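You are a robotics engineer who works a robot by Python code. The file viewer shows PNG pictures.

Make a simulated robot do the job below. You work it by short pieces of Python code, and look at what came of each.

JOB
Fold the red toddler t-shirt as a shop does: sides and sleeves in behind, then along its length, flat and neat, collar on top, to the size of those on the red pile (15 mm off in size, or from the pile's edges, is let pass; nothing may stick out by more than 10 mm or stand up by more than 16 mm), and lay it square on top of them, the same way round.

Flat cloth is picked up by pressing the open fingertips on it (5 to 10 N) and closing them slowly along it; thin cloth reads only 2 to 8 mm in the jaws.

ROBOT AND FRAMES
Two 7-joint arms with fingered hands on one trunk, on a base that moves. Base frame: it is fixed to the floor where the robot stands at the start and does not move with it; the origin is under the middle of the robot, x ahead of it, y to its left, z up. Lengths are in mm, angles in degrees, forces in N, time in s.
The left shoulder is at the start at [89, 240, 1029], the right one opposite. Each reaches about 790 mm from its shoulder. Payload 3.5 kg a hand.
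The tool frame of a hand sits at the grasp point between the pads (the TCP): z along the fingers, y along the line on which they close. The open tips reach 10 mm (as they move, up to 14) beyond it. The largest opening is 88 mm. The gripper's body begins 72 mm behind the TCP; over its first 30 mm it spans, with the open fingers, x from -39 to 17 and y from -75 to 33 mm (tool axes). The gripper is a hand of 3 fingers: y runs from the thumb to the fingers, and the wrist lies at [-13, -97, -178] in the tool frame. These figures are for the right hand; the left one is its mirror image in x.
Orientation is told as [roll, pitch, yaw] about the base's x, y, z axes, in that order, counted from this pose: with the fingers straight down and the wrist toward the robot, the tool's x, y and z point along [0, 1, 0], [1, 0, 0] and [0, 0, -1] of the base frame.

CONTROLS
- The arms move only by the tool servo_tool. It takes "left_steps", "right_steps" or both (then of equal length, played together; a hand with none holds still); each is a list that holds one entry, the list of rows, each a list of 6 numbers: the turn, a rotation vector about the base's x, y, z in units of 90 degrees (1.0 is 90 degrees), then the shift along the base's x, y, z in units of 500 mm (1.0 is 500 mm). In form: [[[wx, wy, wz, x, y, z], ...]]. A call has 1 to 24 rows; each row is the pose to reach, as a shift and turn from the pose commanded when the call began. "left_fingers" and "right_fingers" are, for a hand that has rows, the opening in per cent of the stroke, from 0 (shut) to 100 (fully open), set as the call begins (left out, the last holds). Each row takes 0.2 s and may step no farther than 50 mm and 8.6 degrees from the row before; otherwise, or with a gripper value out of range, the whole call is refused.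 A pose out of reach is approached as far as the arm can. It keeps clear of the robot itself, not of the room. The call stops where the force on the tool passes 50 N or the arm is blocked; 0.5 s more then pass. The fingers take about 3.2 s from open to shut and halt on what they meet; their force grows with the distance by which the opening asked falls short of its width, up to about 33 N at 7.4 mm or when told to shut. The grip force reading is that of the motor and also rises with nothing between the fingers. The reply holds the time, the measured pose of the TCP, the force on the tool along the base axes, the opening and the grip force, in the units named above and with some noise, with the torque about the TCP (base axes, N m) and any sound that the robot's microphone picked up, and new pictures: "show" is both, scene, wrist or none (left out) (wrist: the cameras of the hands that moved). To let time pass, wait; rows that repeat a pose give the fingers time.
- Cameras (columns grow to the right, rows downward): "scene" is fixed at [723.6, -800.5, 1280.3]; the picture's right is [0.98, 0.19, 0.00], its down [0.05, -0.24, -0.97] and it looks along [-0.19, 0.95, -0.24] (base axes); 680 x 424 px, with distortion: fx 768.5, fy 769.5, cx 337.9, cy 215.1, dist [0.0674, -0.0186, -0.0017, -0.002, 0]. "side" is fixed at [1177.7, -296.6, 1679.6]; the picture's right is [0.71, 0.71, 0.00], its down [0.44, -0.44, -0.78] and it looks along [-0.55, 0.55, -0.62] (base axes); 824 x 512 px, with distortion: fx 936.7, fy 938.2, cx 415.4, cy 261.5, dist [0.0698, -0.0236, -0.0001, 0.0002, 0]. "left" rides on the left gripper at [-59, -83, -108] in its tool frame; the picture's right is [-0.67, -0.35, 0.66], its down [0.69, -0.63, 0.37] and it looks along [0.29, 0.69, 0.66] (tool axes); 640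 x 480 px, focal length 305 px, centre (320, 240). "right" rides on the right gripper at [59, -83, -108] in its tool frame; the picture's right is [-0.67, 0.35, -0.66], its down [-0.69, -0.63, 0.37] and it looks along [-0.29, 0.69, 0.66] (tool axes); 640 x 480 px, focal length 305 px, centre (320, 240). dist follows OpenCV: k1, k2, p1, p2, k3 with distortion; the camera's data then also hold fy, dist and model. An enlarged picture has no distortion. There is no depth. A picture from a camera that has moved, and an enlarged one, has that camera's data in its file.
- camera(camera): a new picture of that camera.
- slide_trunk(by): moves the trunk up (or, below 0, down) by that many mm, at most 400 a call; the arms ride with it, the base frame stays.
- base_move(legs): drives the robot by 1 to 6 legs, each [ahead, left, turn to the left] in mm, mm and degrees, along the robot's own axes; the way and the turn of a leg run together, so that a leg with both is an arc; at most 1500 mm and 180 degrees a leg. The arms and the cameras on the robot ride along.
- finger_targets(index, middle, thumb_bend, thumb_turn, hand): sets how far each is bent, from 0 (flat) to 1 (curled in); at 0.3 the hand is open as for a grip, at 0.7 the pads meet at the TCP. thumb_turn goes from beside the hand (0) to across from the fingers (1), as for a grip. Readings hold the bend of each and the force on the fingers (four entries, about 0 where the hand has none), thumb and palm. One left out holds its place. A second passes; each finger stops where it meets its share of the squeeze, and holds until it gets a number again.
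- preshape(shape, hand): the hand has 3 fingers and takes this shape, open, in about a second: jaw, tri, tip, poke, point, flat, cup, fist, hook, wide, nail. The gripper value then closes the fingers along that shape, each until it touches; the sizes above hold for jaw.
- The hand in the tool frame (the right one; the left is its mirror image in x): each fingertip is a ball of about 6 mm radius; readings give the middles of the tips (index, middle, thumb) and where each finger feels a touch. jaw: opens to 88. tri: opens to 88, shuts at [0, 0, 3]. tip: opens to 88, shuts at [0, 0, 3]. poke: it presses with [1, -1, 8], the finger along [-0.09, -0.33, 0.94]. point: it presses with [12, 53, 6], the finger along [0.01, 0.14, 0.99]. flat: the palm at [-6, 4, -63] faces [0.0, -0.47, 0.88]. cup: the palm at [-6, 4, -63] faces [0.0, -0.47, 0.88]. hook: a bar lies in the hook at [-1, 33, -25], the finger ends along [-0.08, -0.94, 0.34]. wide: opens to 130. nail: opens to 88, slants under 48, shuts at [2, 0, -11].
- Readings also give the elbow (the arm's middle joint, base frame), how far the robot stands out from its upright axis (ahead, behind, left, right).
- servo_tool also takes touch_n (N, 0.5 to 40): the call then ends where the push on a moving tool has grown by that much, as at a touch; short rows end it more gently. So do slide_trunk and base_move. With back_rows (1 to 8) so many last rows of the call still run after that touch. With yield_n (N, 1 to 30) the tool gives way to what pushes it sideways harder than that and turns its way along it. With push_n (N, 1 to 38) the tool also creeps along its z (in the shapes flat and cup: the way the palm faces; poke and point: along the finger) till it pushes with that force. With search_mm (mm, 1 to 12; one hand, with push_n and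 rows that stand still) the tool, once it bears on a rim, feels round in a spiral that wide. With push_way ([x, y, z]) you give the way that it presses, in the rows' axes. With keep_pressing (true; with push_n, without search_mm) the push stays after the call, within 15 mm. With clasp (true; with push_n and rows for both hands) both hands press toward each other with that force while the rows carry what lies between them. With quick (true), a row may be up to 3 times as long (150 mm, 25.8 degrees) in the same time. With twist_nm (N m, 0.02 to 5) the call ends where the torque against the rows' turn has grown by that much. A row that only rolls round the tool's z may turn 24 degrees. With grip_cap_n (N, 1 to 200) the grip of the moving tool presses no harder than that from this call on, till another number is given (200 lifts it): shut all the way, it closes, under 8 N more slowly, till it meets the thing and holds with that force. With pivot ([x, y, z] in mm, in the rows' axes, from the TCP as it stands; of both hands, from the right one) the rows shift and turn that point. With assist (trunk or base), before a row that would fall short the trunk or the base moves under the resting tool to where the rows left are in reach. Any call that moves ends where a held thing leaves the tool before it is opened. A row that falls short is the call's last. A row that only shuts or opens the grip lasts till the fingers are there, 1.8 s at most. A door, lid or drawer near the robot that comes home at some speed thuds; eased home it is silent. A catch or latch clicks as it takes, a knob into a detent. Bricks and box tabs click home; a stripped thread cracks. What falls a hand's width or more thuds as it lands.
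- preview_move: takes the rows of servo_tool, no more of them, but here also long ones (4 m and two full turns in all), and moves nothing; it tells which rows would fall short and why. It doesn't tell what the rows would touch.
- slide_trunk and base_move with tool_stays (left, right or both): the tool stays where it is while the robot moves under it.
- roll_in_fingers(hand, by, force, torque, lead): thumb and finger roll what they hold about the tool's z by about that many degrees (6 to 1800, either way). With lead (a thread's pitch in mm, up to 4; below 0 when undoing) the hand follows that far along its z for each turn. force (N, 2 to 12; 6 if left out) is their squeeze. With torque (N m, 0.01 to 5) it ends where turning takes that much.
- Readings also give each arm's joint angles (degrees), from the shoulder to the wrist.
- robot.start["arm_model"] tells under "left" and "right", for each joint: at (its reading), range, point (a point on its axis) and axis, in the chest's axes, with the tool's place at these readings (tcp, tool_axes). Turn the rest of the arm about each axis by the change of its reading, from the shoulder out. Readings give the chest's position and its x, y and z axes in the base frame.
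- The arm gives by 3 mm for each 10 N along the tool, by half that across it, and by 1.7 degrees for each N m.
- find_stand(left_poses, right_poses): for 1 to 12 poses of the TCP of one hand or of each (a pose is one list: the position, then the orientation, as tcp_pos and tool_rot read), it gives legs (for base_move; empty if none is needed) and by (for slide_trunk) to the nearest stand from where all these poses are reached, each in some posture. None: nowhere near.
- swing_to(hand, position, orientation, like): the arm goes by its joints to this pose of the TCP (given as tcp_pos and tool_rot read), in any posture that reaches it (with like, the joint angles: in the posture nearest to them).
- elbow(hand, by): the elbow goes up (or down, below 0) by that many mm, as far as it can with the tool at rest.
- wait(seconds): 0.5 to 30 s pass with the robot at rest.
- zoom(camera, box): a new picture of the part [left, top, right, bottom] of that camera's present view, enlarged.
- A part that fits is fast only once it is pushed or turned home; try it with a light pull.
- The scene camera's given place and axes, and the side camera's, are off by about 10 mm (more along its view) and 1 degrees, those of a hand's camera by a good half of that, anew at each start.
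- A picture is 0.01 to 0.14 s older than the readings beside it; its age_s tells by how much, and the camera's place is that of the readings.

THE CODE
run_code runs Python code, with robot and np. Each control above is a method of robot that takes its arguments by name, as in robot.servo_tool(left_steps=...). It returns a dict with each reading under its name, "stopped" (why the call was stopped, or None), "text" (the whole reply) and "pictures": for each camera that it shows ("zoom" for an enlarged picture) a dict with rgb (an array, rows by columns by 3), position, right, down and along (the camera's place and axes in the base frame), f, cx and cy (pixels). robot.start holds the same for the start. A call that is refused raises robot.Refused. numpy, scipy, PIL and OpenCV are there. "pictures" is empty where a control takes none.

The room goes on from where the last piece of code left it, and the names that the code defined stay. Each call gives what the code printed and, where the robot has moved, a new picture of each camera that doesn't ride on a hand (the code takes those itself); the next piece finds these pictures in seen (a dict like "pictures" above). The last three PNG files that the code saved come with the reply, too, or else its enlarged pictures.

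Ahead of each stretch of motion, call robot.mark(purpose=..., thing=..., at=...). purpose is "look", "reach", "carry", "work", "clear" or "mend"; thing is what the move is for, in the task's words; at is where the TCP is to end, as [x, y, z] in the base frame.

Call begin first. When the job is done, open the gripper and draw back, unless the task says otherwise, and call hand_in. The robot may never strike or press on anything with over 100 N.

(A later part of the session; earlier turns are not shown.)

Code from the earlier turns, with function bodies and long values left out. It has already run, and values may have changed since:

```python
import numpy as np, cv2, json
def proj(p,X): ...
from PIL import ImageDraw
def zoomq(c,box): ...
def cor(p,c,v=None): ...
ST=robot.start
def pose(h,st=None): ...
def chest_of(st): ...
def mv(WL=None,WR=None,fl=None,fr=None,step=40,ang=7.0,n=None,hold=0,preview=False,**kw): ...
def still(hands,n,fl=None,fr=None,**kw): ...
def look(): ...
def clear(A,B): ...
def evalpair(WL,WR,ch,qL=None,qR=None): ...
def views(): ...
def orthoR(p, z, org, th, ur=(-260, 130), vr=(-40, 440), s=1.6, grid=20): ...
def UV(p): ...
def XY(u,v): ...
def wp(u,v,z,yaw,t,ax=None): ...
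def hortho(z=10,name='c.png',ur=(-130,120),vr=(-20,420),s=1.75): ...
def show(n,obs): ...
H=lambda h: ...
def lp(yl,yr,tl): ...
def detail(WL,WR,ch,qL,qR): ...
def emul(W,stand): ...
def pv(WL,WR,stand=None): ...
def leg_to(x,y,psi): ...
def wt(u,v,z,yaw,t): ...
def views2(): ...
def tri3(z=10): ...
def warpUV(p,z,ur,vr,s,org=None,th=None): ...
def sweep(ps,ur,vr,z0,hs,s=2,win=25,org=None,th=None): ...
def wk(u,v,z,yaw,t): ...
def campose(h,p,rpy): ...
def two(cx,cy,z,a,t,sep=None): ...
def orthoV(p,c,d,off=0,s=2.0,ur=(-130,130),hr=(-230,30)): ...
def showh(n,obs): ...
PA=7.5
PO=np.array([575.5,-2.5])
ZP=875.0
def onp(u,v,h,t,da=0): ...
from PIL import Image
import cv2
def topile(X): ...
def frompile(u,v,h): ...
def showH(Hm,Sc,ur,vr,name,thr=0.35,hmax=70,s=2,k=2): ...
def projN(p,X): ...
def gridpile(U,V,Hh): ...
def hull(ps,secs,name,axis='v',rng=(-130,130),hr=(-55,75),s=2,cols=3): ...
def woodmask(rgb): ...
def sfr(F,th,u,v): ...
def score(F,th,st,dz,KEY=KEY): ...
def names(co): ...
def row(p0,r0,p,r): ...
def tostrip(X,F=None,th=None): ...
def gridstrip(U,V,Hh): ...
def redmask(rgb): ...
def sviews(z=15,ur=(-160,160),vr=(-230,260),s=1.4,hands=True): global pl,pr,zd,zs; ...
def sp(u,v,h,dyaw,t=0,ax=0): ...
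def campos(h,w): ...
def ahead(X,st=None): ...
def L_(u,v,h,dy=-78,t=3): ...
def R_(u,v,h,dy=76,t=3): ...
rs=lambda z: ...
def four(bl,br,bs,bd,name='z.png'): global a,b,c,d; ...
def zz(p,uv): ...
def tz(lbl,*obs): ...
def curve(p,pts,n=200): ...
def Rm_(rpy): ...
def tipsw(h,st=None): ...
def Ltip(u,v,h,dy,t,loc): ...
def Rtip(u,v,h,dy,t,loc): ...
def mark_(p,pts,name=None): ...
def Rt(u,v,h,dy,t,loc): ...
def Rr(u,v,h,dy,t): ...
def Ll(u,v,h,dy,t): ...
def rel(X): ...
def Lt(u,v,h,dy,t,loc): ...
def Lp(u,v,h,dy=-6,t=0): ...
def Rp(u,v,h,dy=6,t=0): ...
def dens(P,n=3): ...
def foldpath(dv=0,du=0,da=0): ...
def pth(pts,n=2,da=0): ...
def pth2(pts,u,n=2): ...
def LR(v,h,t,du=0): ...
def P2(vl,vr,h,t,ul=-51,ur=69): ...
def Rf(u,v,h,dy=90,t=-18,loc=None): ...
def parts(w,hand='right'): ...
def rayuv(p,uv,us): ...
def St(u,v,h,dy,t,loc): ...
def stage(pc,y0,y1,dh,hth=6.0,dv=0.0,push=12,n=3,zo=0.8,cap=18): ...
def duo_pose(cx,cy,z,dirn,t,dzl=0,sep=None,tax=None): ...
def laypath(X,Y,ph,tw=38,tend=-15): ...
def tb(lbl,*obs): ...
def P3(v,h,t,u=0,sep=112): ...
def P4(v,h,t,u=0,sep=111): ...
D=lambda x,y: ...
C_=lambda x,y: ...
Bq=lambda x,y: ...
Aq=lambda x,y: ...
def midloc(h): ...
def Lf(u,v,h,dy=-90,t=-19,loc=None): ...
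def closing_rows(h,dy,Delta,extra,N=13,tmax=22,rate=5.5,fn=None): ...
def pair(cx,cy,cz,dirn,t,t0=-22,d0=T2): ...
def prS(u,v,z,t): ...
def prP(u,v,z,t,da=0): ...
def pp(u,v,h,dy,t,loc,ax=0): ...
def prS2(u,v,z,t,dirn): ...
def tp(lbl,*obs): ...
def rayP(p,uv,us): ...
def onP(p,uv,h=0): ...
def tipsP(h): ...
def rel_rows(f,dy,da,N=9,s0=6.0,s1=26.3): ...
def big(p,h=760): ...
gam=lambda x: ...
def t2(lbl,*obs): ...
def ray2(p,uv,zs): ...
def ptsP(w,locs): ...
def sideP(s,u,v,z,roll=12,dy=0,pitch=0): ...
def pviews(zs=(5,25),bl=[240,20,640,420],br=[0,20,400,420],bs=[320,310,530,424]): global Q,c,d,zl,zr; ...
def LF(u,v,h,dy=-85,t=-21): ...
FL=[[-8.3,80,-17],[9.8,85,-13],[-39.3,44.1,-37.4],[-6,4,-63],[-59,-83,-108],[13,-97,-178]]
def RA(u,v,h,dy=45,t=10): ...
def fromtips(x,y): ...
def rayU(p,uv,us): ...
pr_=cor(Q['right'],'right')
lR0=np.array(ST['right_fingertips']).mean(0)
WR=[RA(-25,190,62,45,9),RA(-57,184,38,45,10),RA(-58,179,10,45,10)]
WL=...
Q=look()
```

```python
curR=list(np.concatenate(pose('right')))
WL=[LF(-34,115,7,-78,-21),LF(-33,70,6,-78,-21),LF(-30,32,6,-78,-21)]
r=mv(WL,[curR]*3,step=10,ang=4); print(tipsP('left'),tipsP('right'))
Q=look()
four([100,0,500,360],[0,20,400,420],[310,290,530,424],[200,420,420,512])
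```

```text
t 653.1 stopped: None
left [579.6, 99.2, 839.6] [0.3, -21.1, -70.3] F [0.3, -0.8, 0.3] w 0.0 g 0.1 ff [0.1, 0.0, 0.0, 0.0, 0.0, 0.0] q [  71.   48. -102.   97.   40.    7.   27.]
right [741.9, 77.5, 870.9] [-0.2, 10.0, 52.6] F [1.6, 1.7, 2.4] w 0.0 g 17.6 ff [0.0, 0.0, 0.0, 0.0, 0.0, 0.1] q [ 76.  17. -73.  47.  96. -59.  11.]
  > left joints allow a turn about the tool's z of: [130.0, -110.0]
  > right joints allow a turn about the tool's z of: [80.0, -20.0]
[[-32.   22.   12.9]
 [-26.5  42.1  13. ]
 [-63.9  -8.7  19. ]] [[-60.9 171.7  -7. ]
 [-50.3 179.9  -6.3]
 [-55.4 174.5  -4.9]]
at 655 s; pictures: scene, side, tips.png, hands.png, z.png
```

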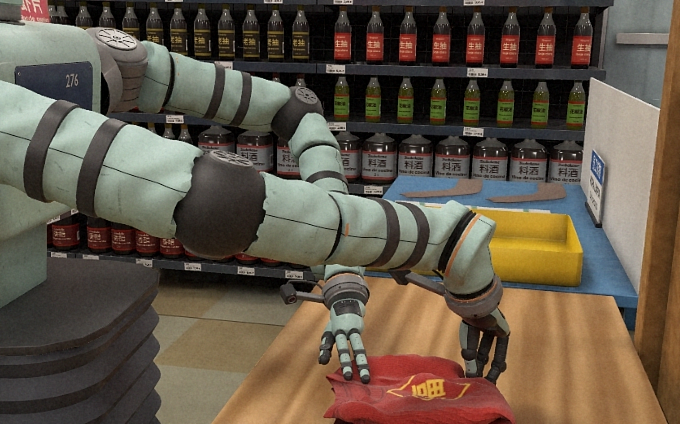

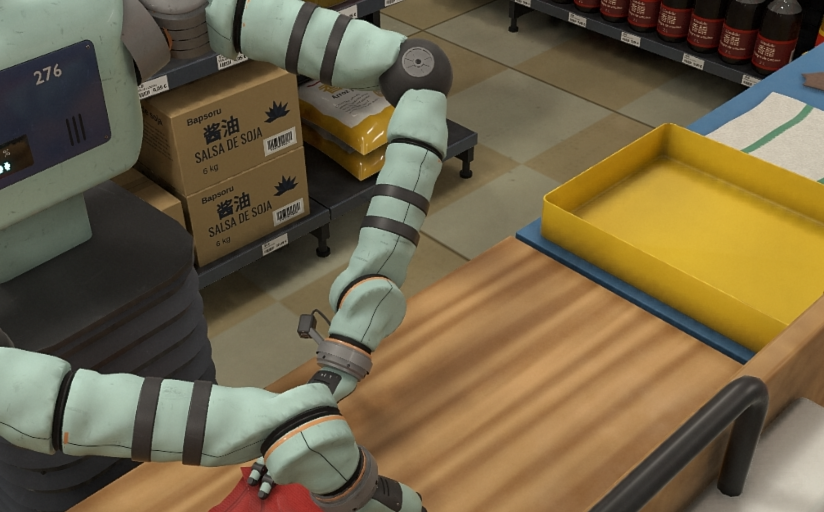

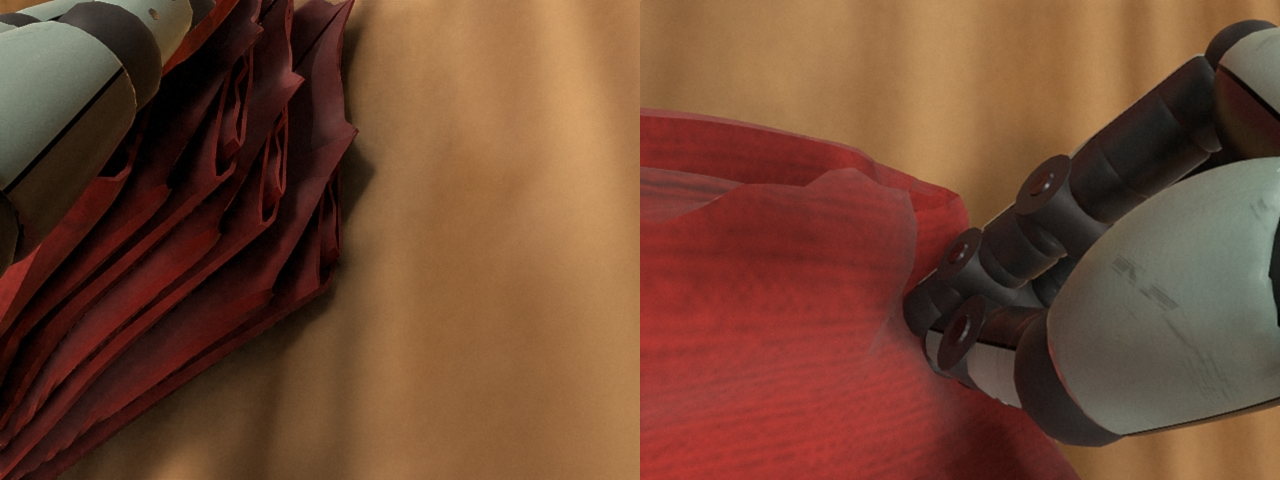

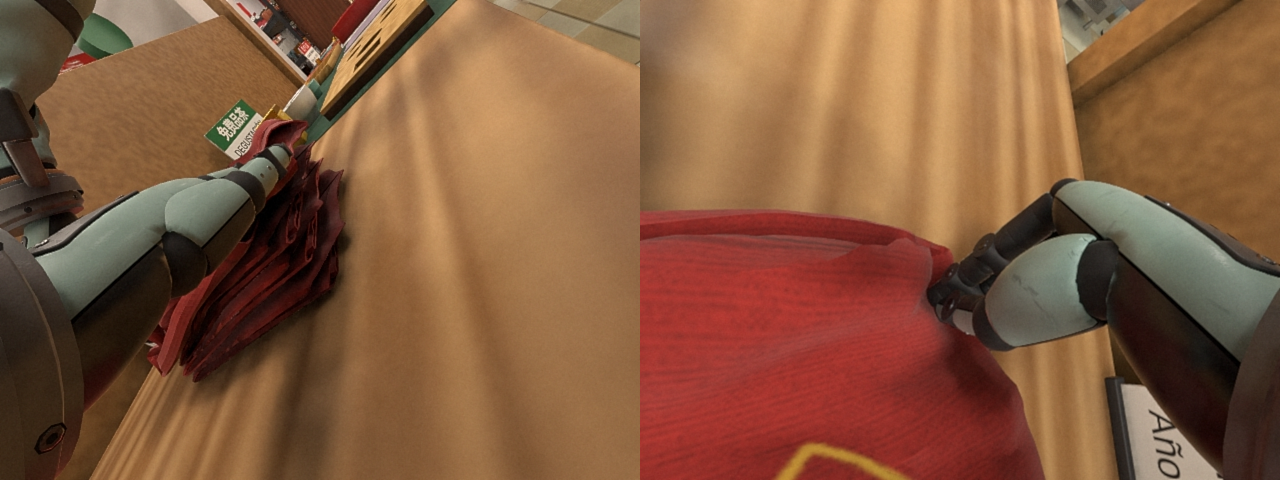

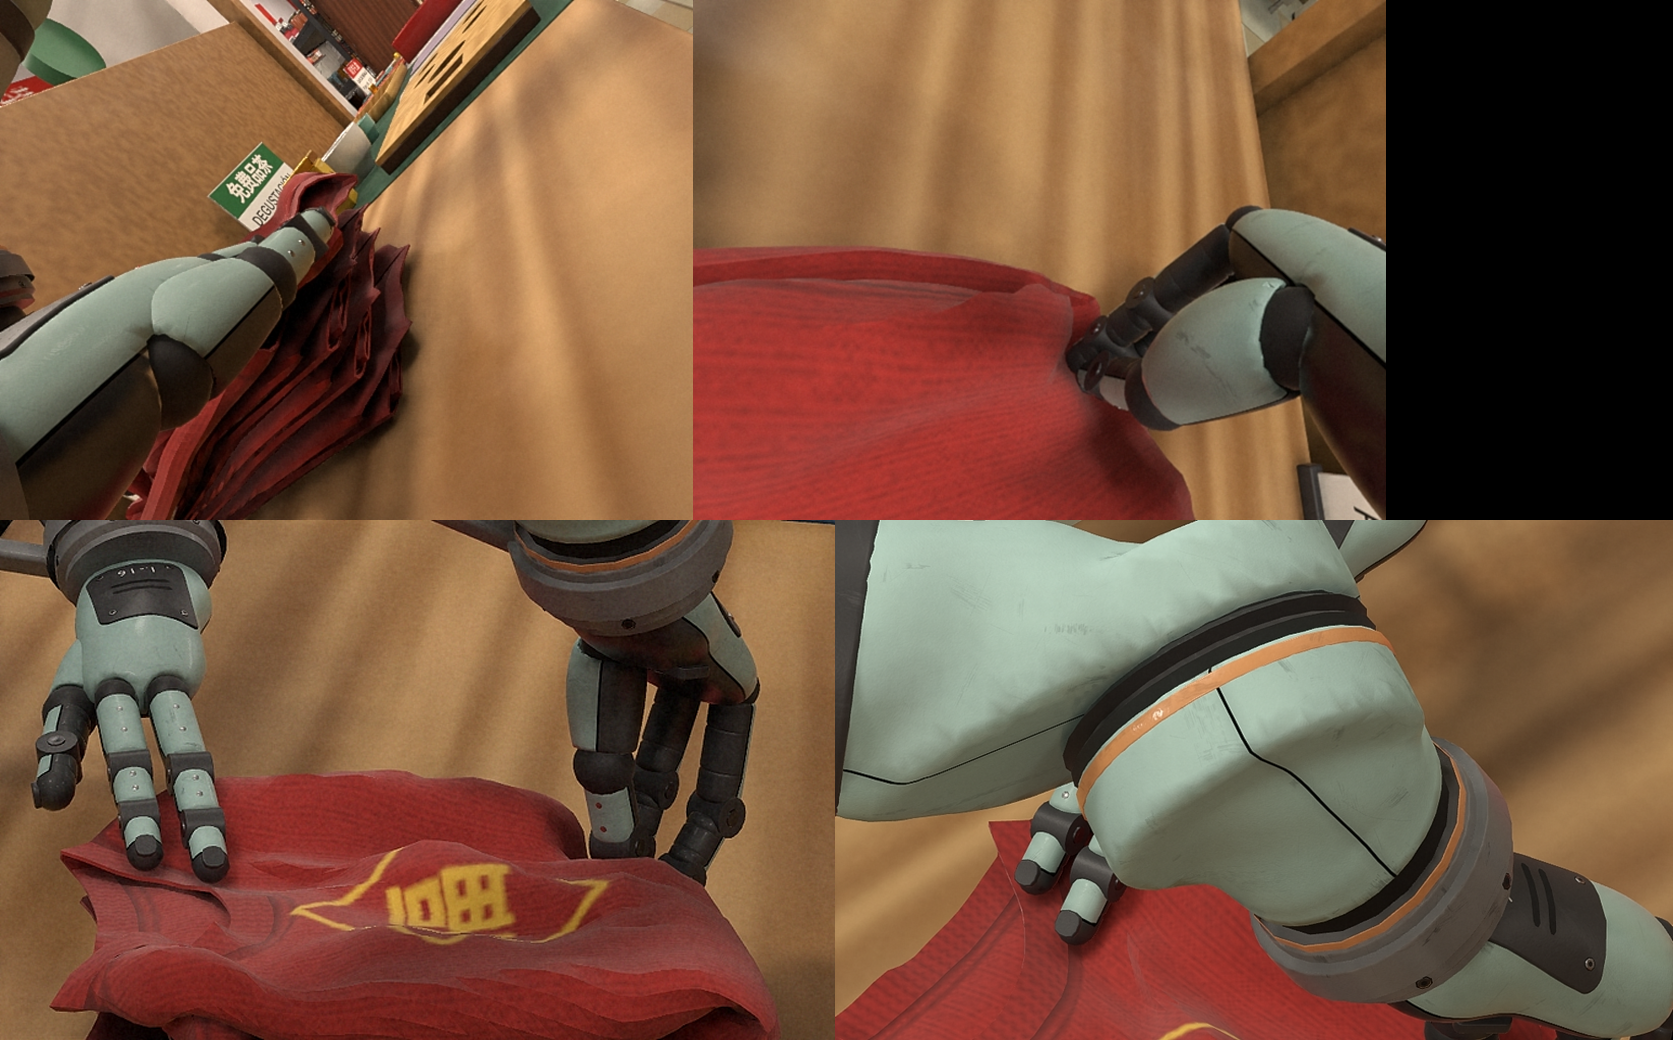

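```python
WL=[LF(-32,26,24,-78,-20),LF(-50,50,58,-78,-19),LF(-85,110,62,-78,-18)]
WR=[RA(-56,177,14,45,10),RA(-57,178,50,45,9),RA(-66,175,92,32,8)]
print(evalpair(WL,WR,chest_of(ST),ST['left_joint angles'],ST['right_joint angles']))
robot.mark(purpose="clear",thing="red toddler t-shirt: hands off the smoothed side",at=[float(x) for x in np.round(WR[-1][:3])])
r=mv(WL,WR,step=16,ang=4); print(tipsP('left'),tipsP('right'))
pviews((8,25),[220,0,620,400],[0,80,400,480],[310,310,530,424])
```

```text
(0, 22, 76)
t 657.2 stopped: None
left [648.3, 167.3, 899.2] [-0.2, -18.0, -70.5] F [-1.0, -0.4, -0.5] w 0.0 g 0.0 ff [0.1, 0.1, 0.0, 0.1, 0.0, 0.0] q [  95.   48. -128.   87.   35.   30.   37.]
right [740.1, 87.4, 975.2] [-0.2, 8.3, 39.4] F [0.8, -0.8, 0.8] w 0.0 g 2.9 ff [0.1, 0.0, 0.1, 0.1, 0.0, 0.1] q [ 86.  26. -75.  64.  94. -68.  42.]
  > left joints allow a turn about the tool's z of: [160.0, -20.0]
  > right joints allow a turn about the tool's z of: [80.0, -40.0]
[[ -88.1   99.4   68.8]
 [ -82.5  119.5   68.3]
 [-119.8   69.1   77.2]] [[-73.3 172.5  97.4]
 [-60.7 179.9  96.7]
 [-64.3 171.  100. ]]
cams [-264.9    7.1  104.1] [-81.9  89.1 220. ]
at 657 s; pictures: scene, side, zh.png, zc.png, o.png
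```

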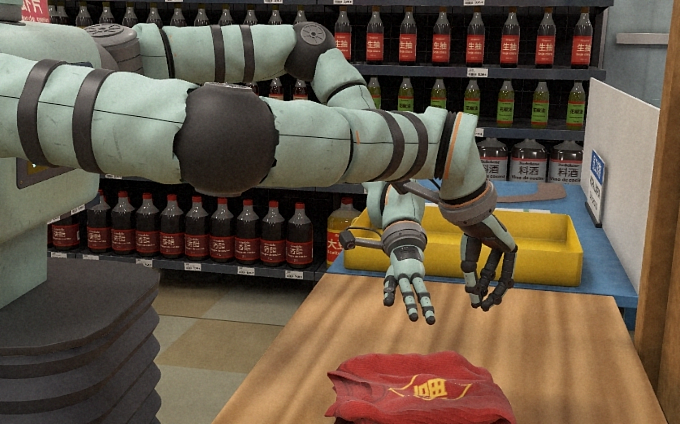

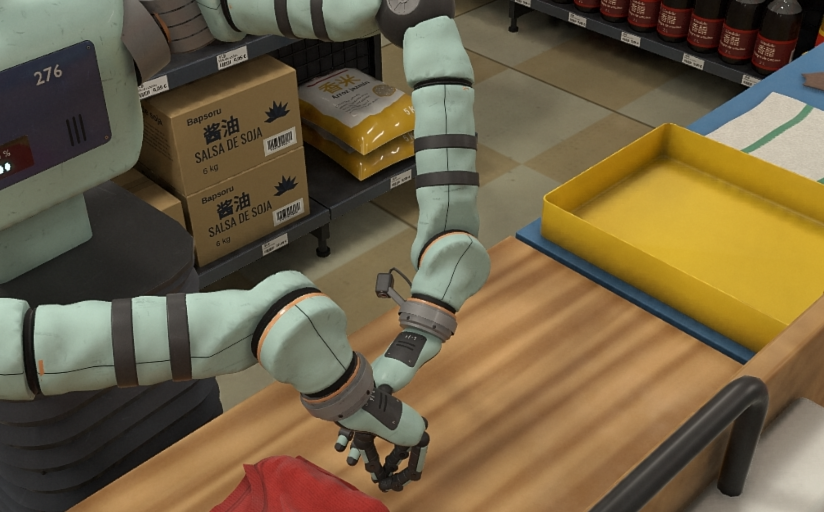

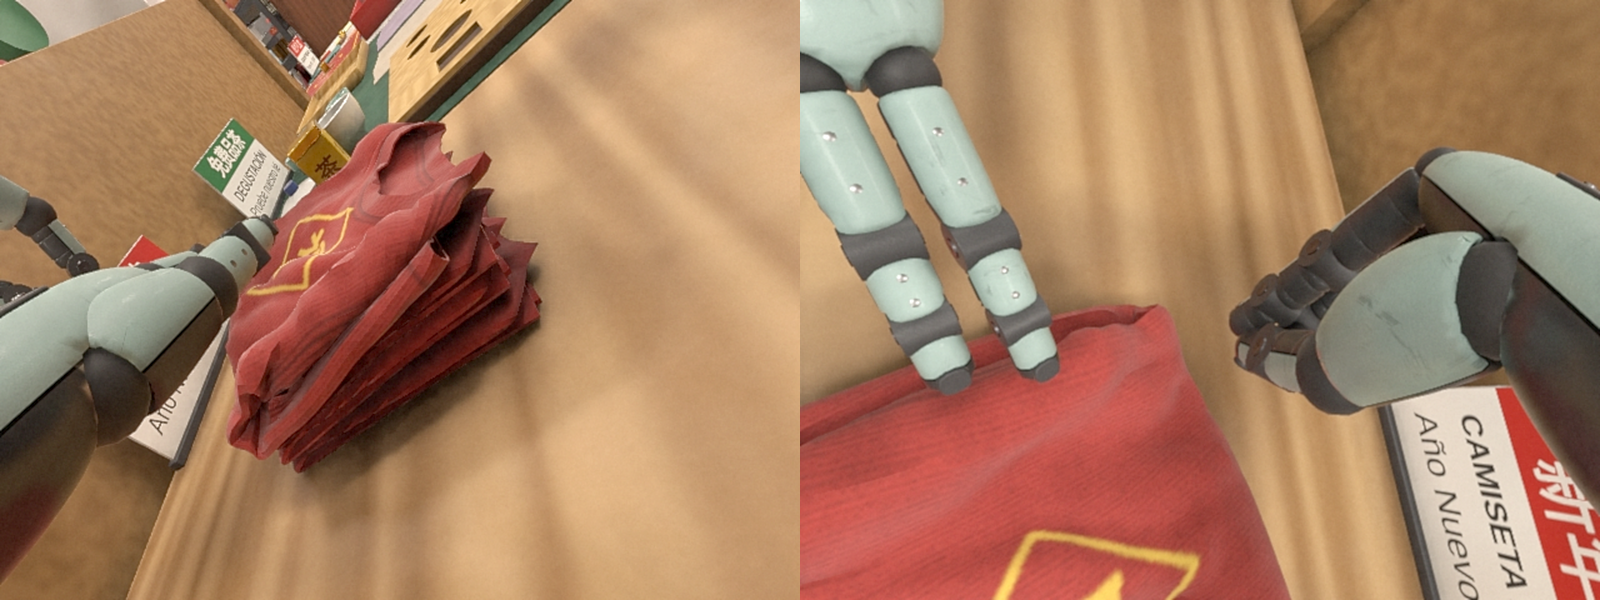

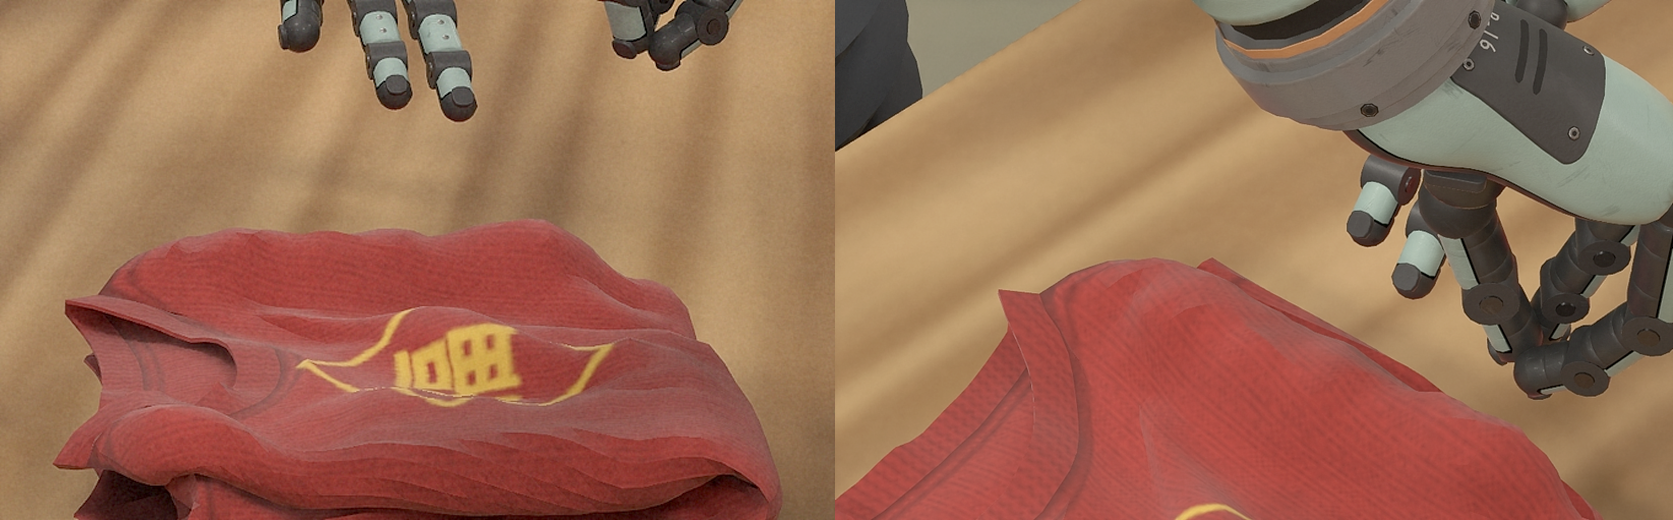

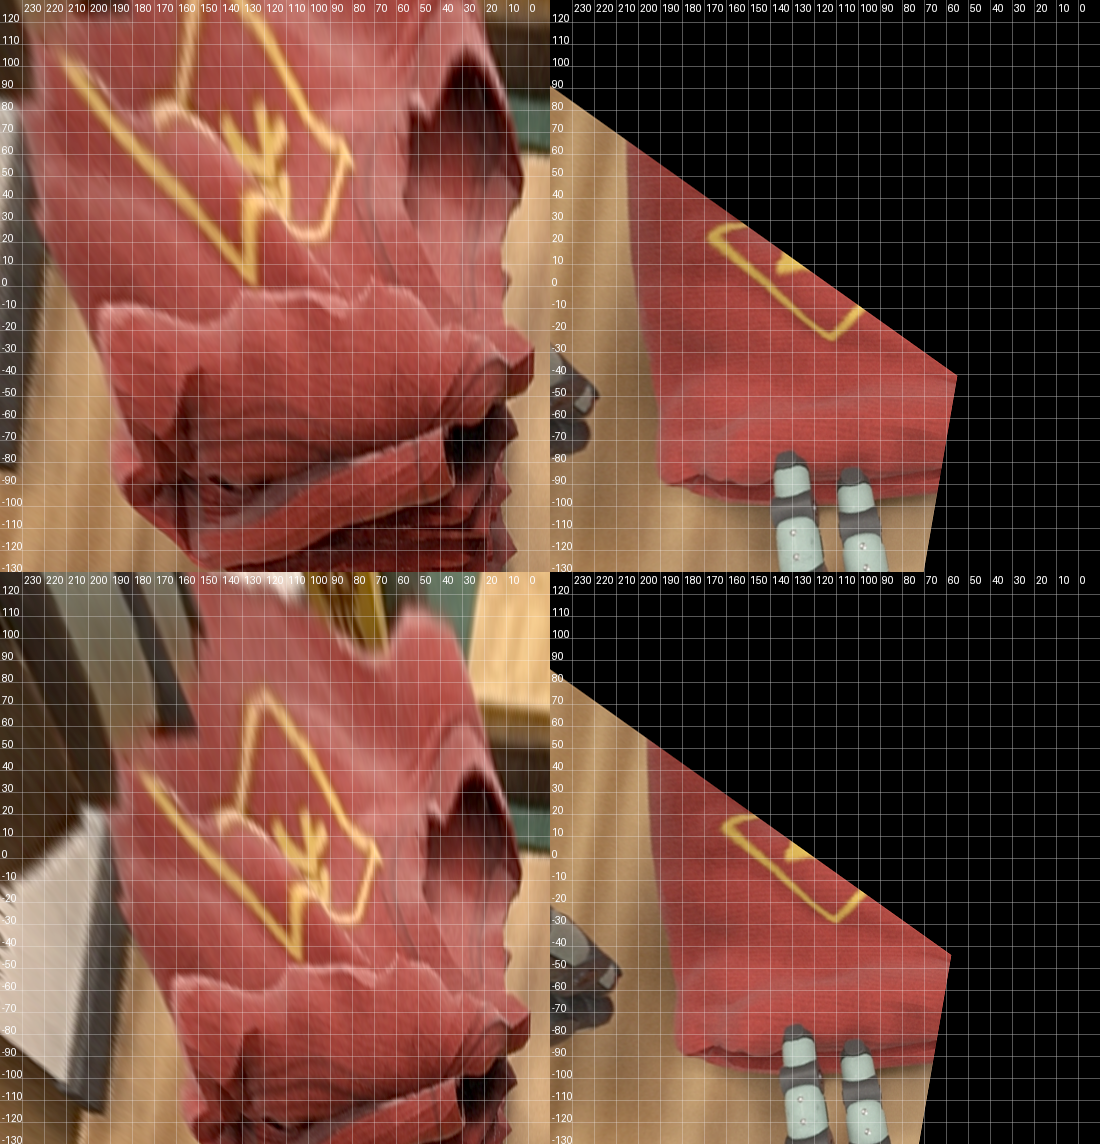

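```python
zl=cor(zoomq('left',[305,90,525,320]),'left'); Image.fromarray(gam(big(zl,900))).save('zl.png')
def ortho_side(p,u,vr=(-15,215),zr_=(-60,55),s=5):
    V,Z=np.meshgrid(np.arange(vr[1],vr[0],-1/s),np.arange(zr_[1],zr_[0],-1/s))
    a_=np.radians(PA); X=np.stack([PO[0]+u*np.sin(a_)+V*np.cos(a_),PO[1]-u*np.cos(a_)+V*np.sin(a_),ZP+Z],-1)
    uv=proj(p,X).astype(np.float32); I=Image.fromarray(gam(cv2.remap(p['rgb'],uv[...,0],uv[...,1],cv2.INTER_CUBIC))); dr=ImageDraw.Draw(I,'RGBA')
    for z in range(int(np.ceil(zr_[0]/10)*10),zr_[1],10): y=(zr_[1]-z)*s; dr.line([(0,y),(I.width,y)],fill=(255,255,255,60)); dr.text((2,y-10),str(z),fill='white')
    for v in range(int(np.ceil(vr[0]/20)*20),vr[1],20): x=(vr[1]-v)*s; dr.line([(x,0),(x,I.height)],fill=(255,255,255,60)); dr.text((x+2,2),str(v),fill='white')
    return np.array(I)
Image.fromarray(ortho_side(zl,-92)).save('o.png')
```

```text
at 657 s; pictures: zl.png, o.png
```

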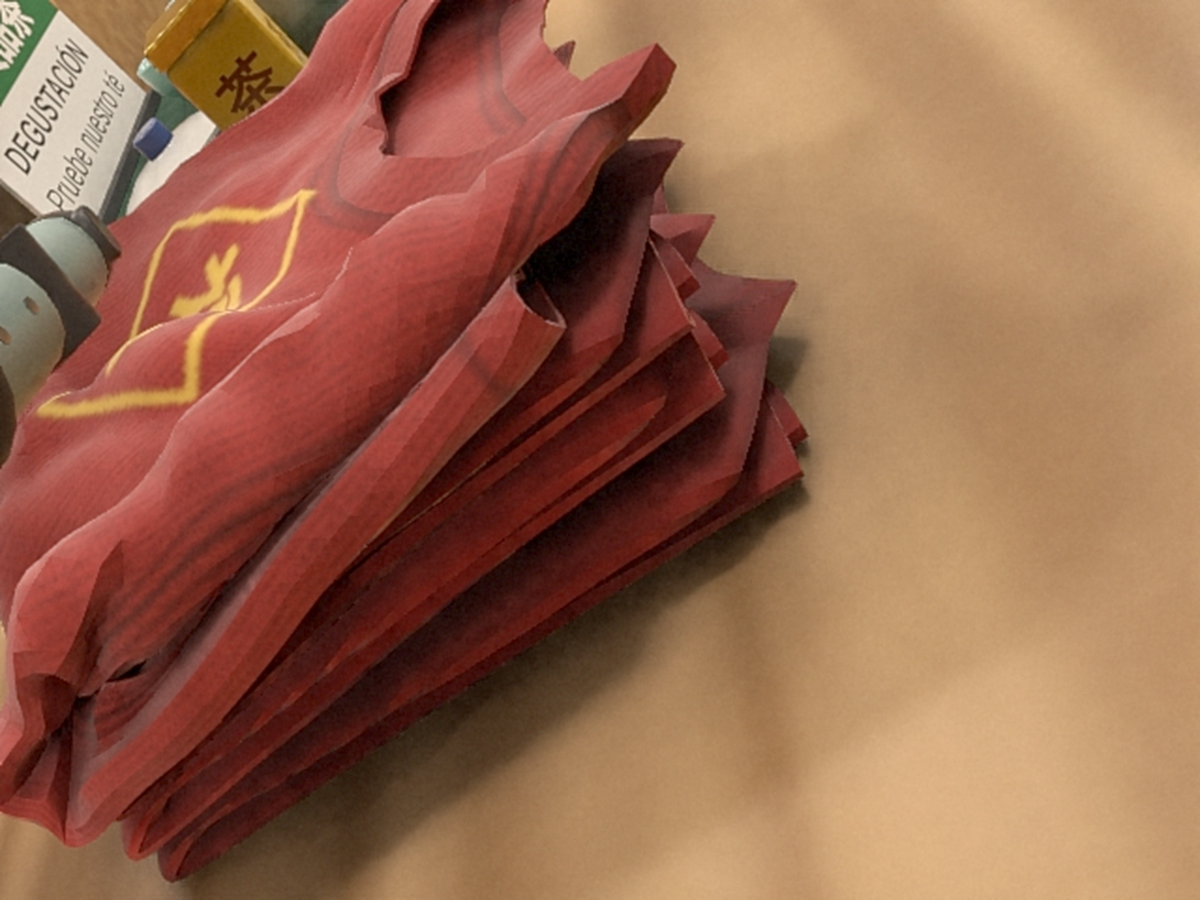

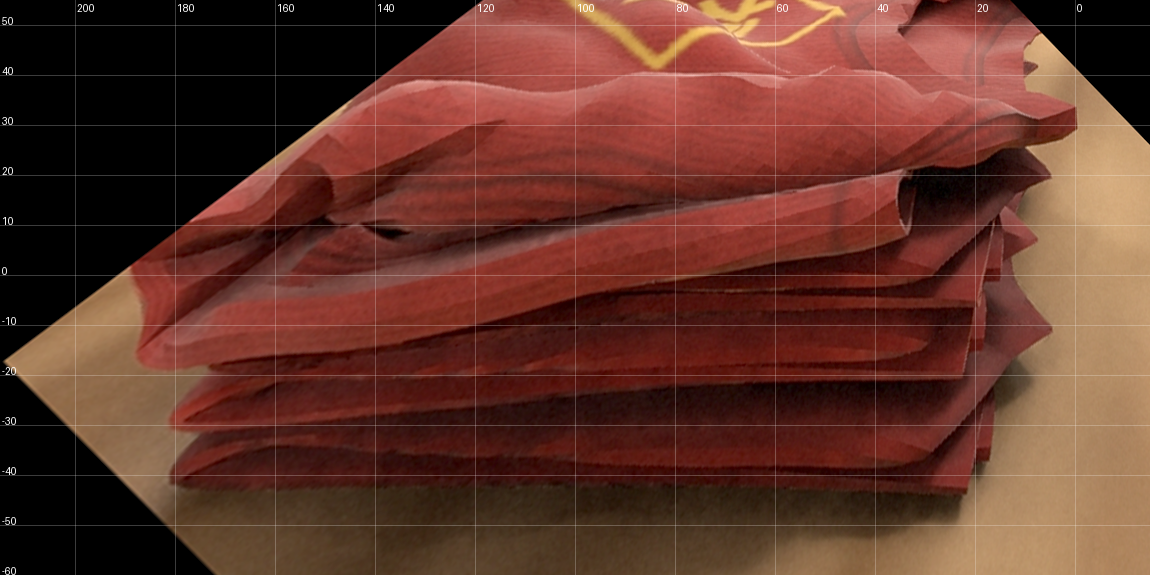

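```python
lFL=midloc('left')
WL=[LF(-112,126,40,-82,-21),LF(-110,133,12,-84,-23),LF(-100,134,3,-84,-23),LF(-90,134,-1.5,-84,-23),LF(-73,134,-2.5,-84,-23)]
curR=list(np.concatenate(pose('right')))
print(evalpair(WL,[curR]*5,chest_of(ST),ST['left_joint angles'],ST['right_joint angles'])); print(ptsP(WL[-1],FL))
robot.mark(purpose="work",thing="red toddler t-shirt: tuck the left side fold in",at=[float(x) for x in np.round(WL[-1][:3])])
r=mv(WL[:2],None,step=14,ang=4)
r=mv(WL[2:],None,step=4,ang=4); print(tipsP('left'))
pviews((3,25),[160,0,560,400],[0,140,340,440],[310,310,530,424])
```

```text
(0, 25, 89)
[[ -76.1  125.9   -0.3]
 [ -71.8  144.5   -2.1]
 [-113.6   90.8    4.4]
 [-163.8  119.    12.3]
 [-255.4   56.1   19.7]
 [-302.9  123.5   78.7]]
t 659.2 stopped: None
left [677.0, 193.1, 842.2] [0.0, -23.3, -76.4] F [-1.8, 0.1, 1.2] w 0.0 g 0.1 ff [0.0, 0.0, 0.0, 0.0, 0.0, 0.0] q [  82.   40. -125.   60.   20.   54.   34.]
right [740.0, 87.3, 975.3] [-0.2, 8.3, 39.4] F [1.1, -0.6, 0.8] w 0.0 g 3.5 ff [0.0, 0.1, 0.0, 0.0, 0.0, 0.0] q [ 86.  26. -75.  64.  94. -68.  42.]
  > left joints allow a turn about the tool's z of: [40.0, -40.0]
t 662.3 stopped: None
left [682.8, 156.2, 827.8] [-0.1, -22.8, -76.4] F [-1.2, 0.0, -0.2] w 0.0 g 0.2 ff [0.0, 0.0, 0.0, 0.0, 0.0, 0.1] q [  81.   34. -124.   57.   22.   51.   36.]
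right [740.0, 87.3, 975.2] [-0.2, 8.3, 39.4] F [1.2, -0.4, 0.6] w 0.0 g 3.1 ff [0.0, 0.1, 0.0, 0.1, 0.1, 0.0] q [ 86.  26. -75.  64.  94. -68.  42.]
  > left joints allow a turn about the tool's z of: [30.0, -40.0]
[[ -76.4  124.4    3.1]
 [ -68.8  143.8    3.5]
 [-111.6   97.5    8.3]]
cams [-263.8   50.3   22.2] [-81.7  88.9 220. ]
at 662 s; pictures: scene, side, zh.png, zc.png, o.png
```

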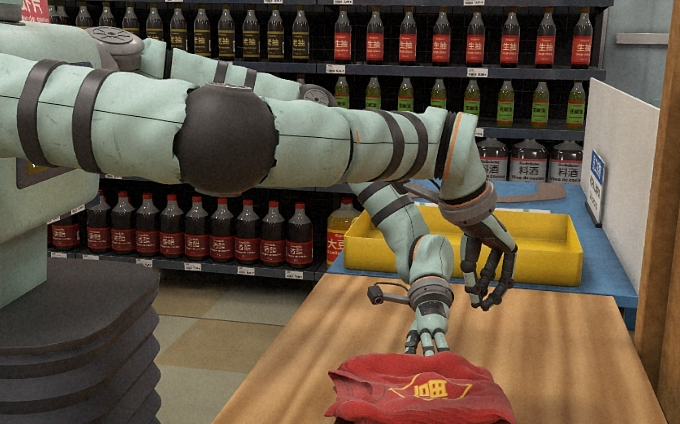

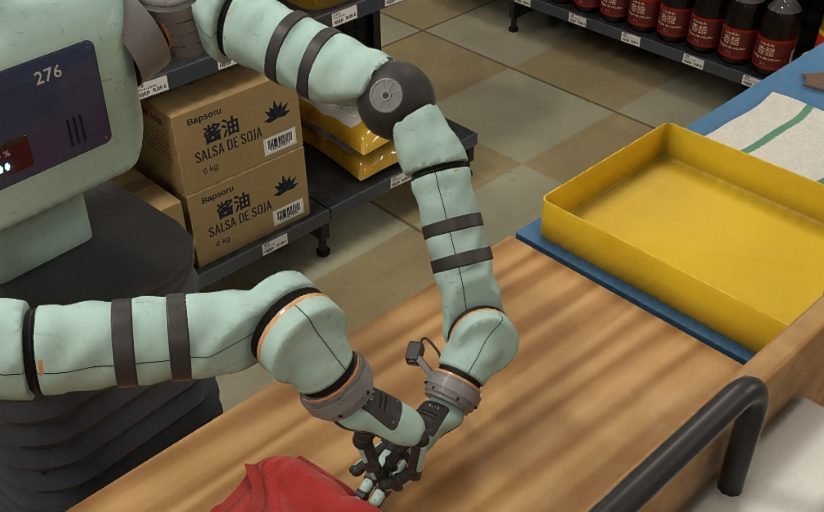

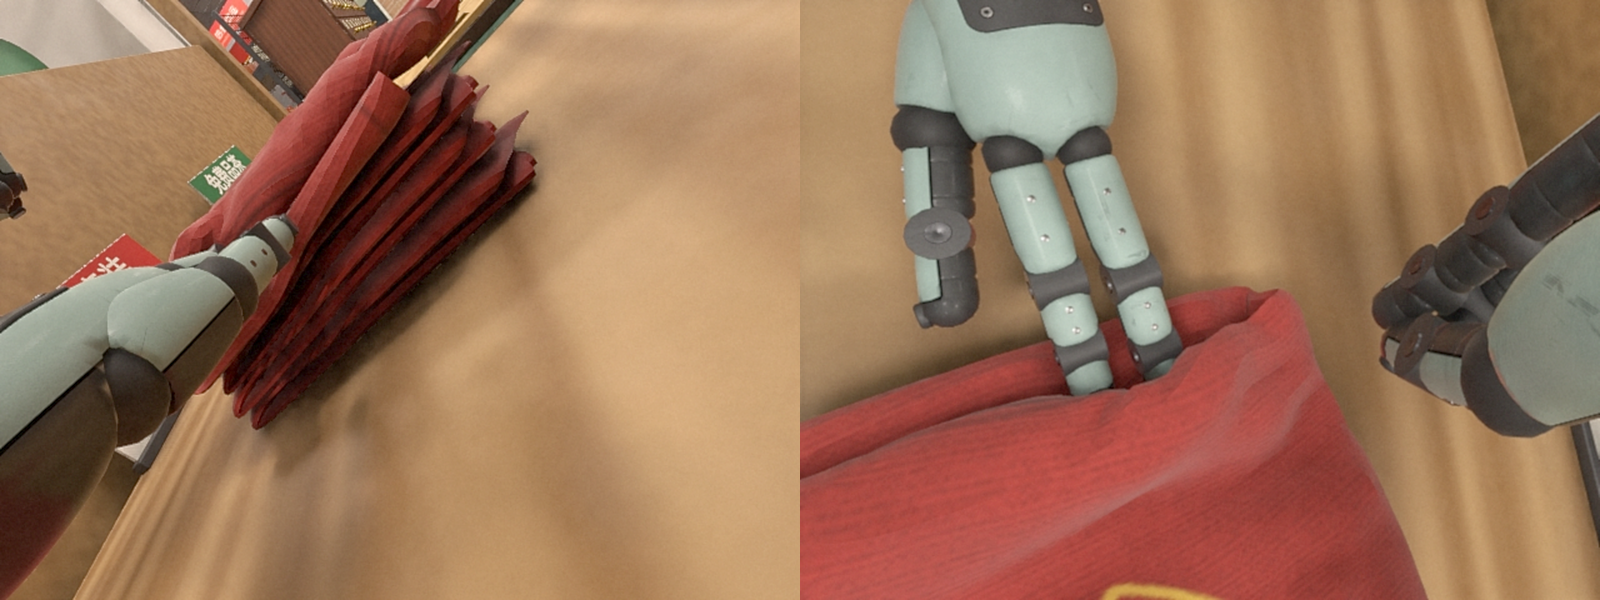

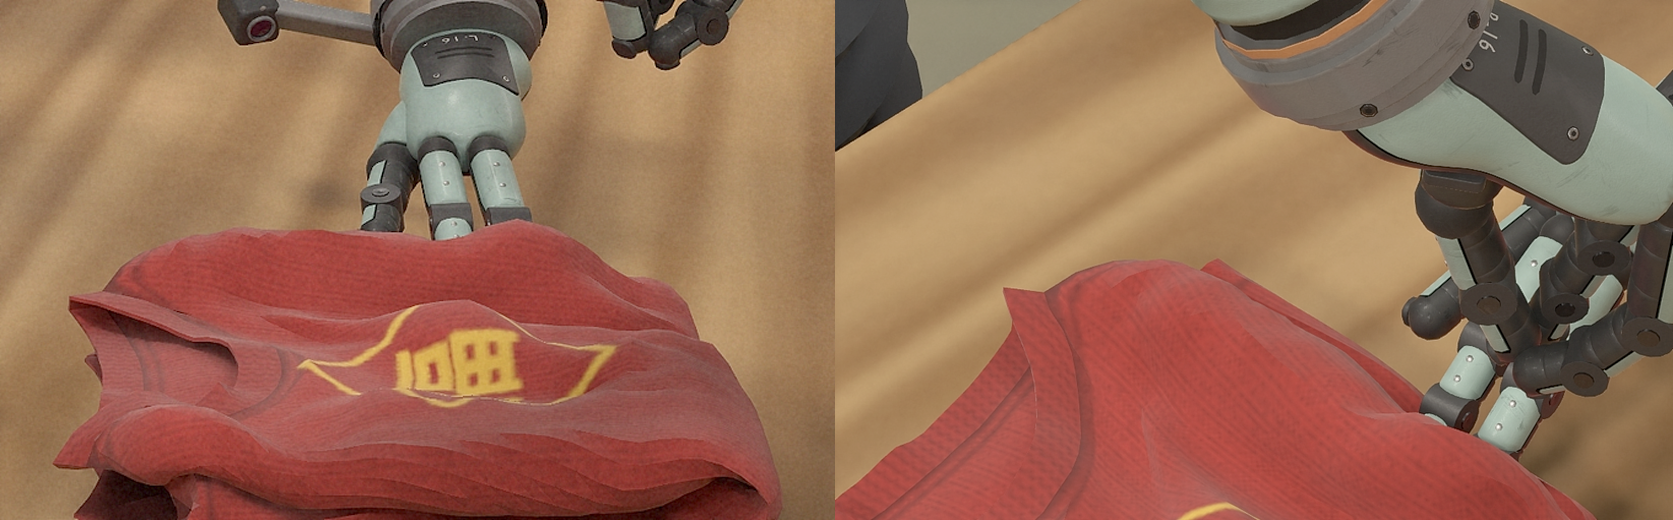

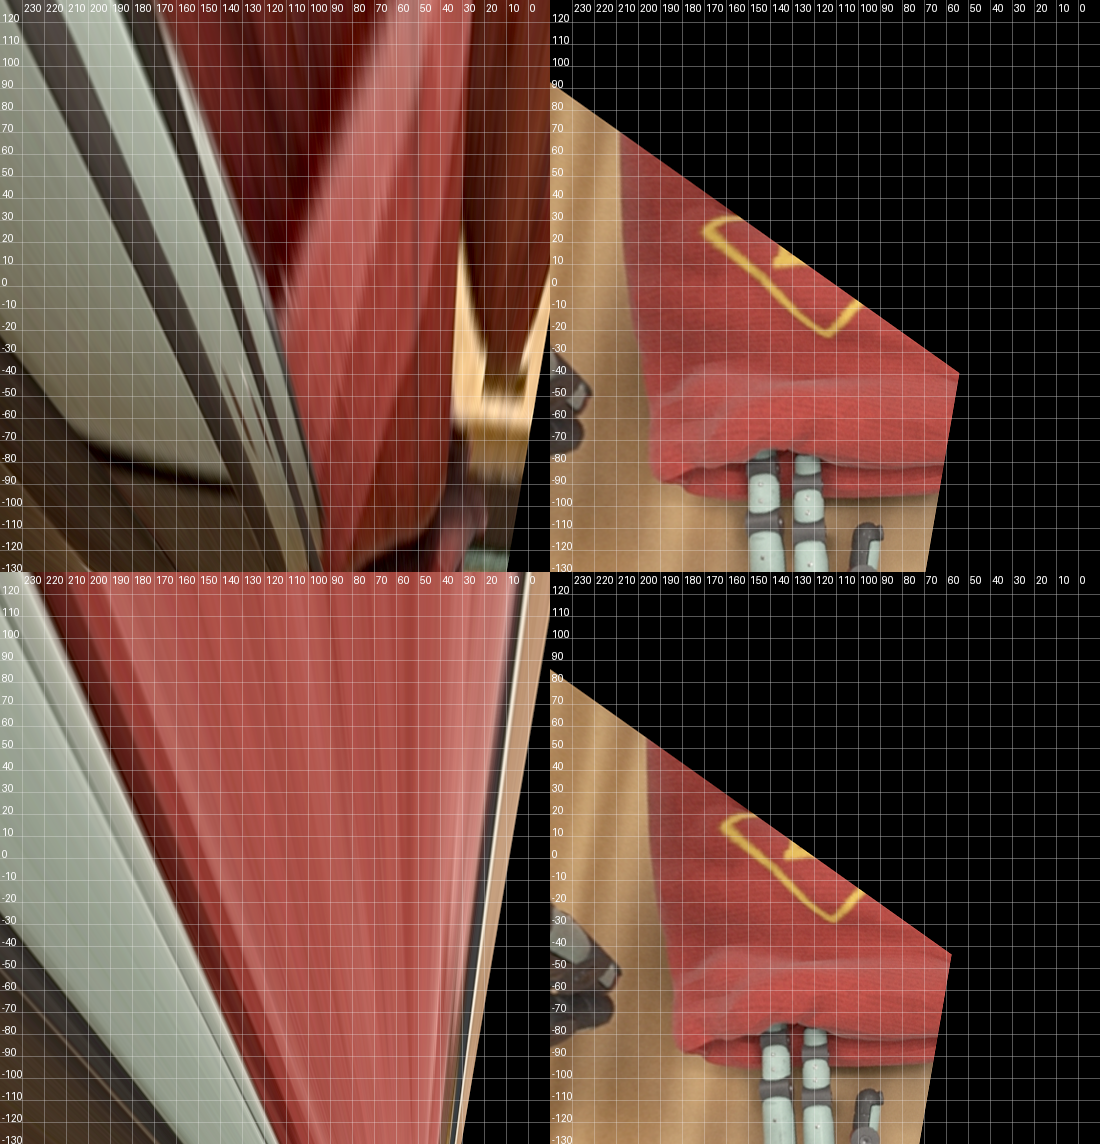

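```python
WL=[LF(-71,134,-8,-84,-23),LF(-64,134,-11,-84,-23),LF(-56,134,-11,-84,-23)]
r=mv(WL,None,step=3.5,ang=4); print(tipsP('left'))
pviews((-3,),[160,0,560,400],[0,140,340,440],[310,310,530,424])
```

```text
t 664.1 stopped: None
left [685.2, 140.1, 819.6] [0.2, -23.1, -76.5] F [1.1, 0.7, 0.3] w 0.0 g 0.1 ff [0.1, 0.1, 0.1, 0.1, 0.0, 0.1] q [  79.   31. -123.   54.   22.   50.   37.]
right [740.0, 87.2, 975.2] [-0.2, 8.3, 39.4] F [1.1, -0.6, 0.6] w 0.0 g 3.3 ff [0.0, 0.1, 0.1, 0.1, 0.0, 0.0] q [ 86.  26. -75.  64.  94. -68.  42.]
  > left joints allow a turn about the tool's z of: [20.0, -40.0]
[[-60.4 124.5  -4.8]
 [-51.9 143.6  -5.5]
 [-95.6  97.5   0.1]]
cams [-248.    50.2   13. ] [-81.8  89.  220. ]
at 665 s; pictures: scene, side, zh.png, zc.png, o.png
```

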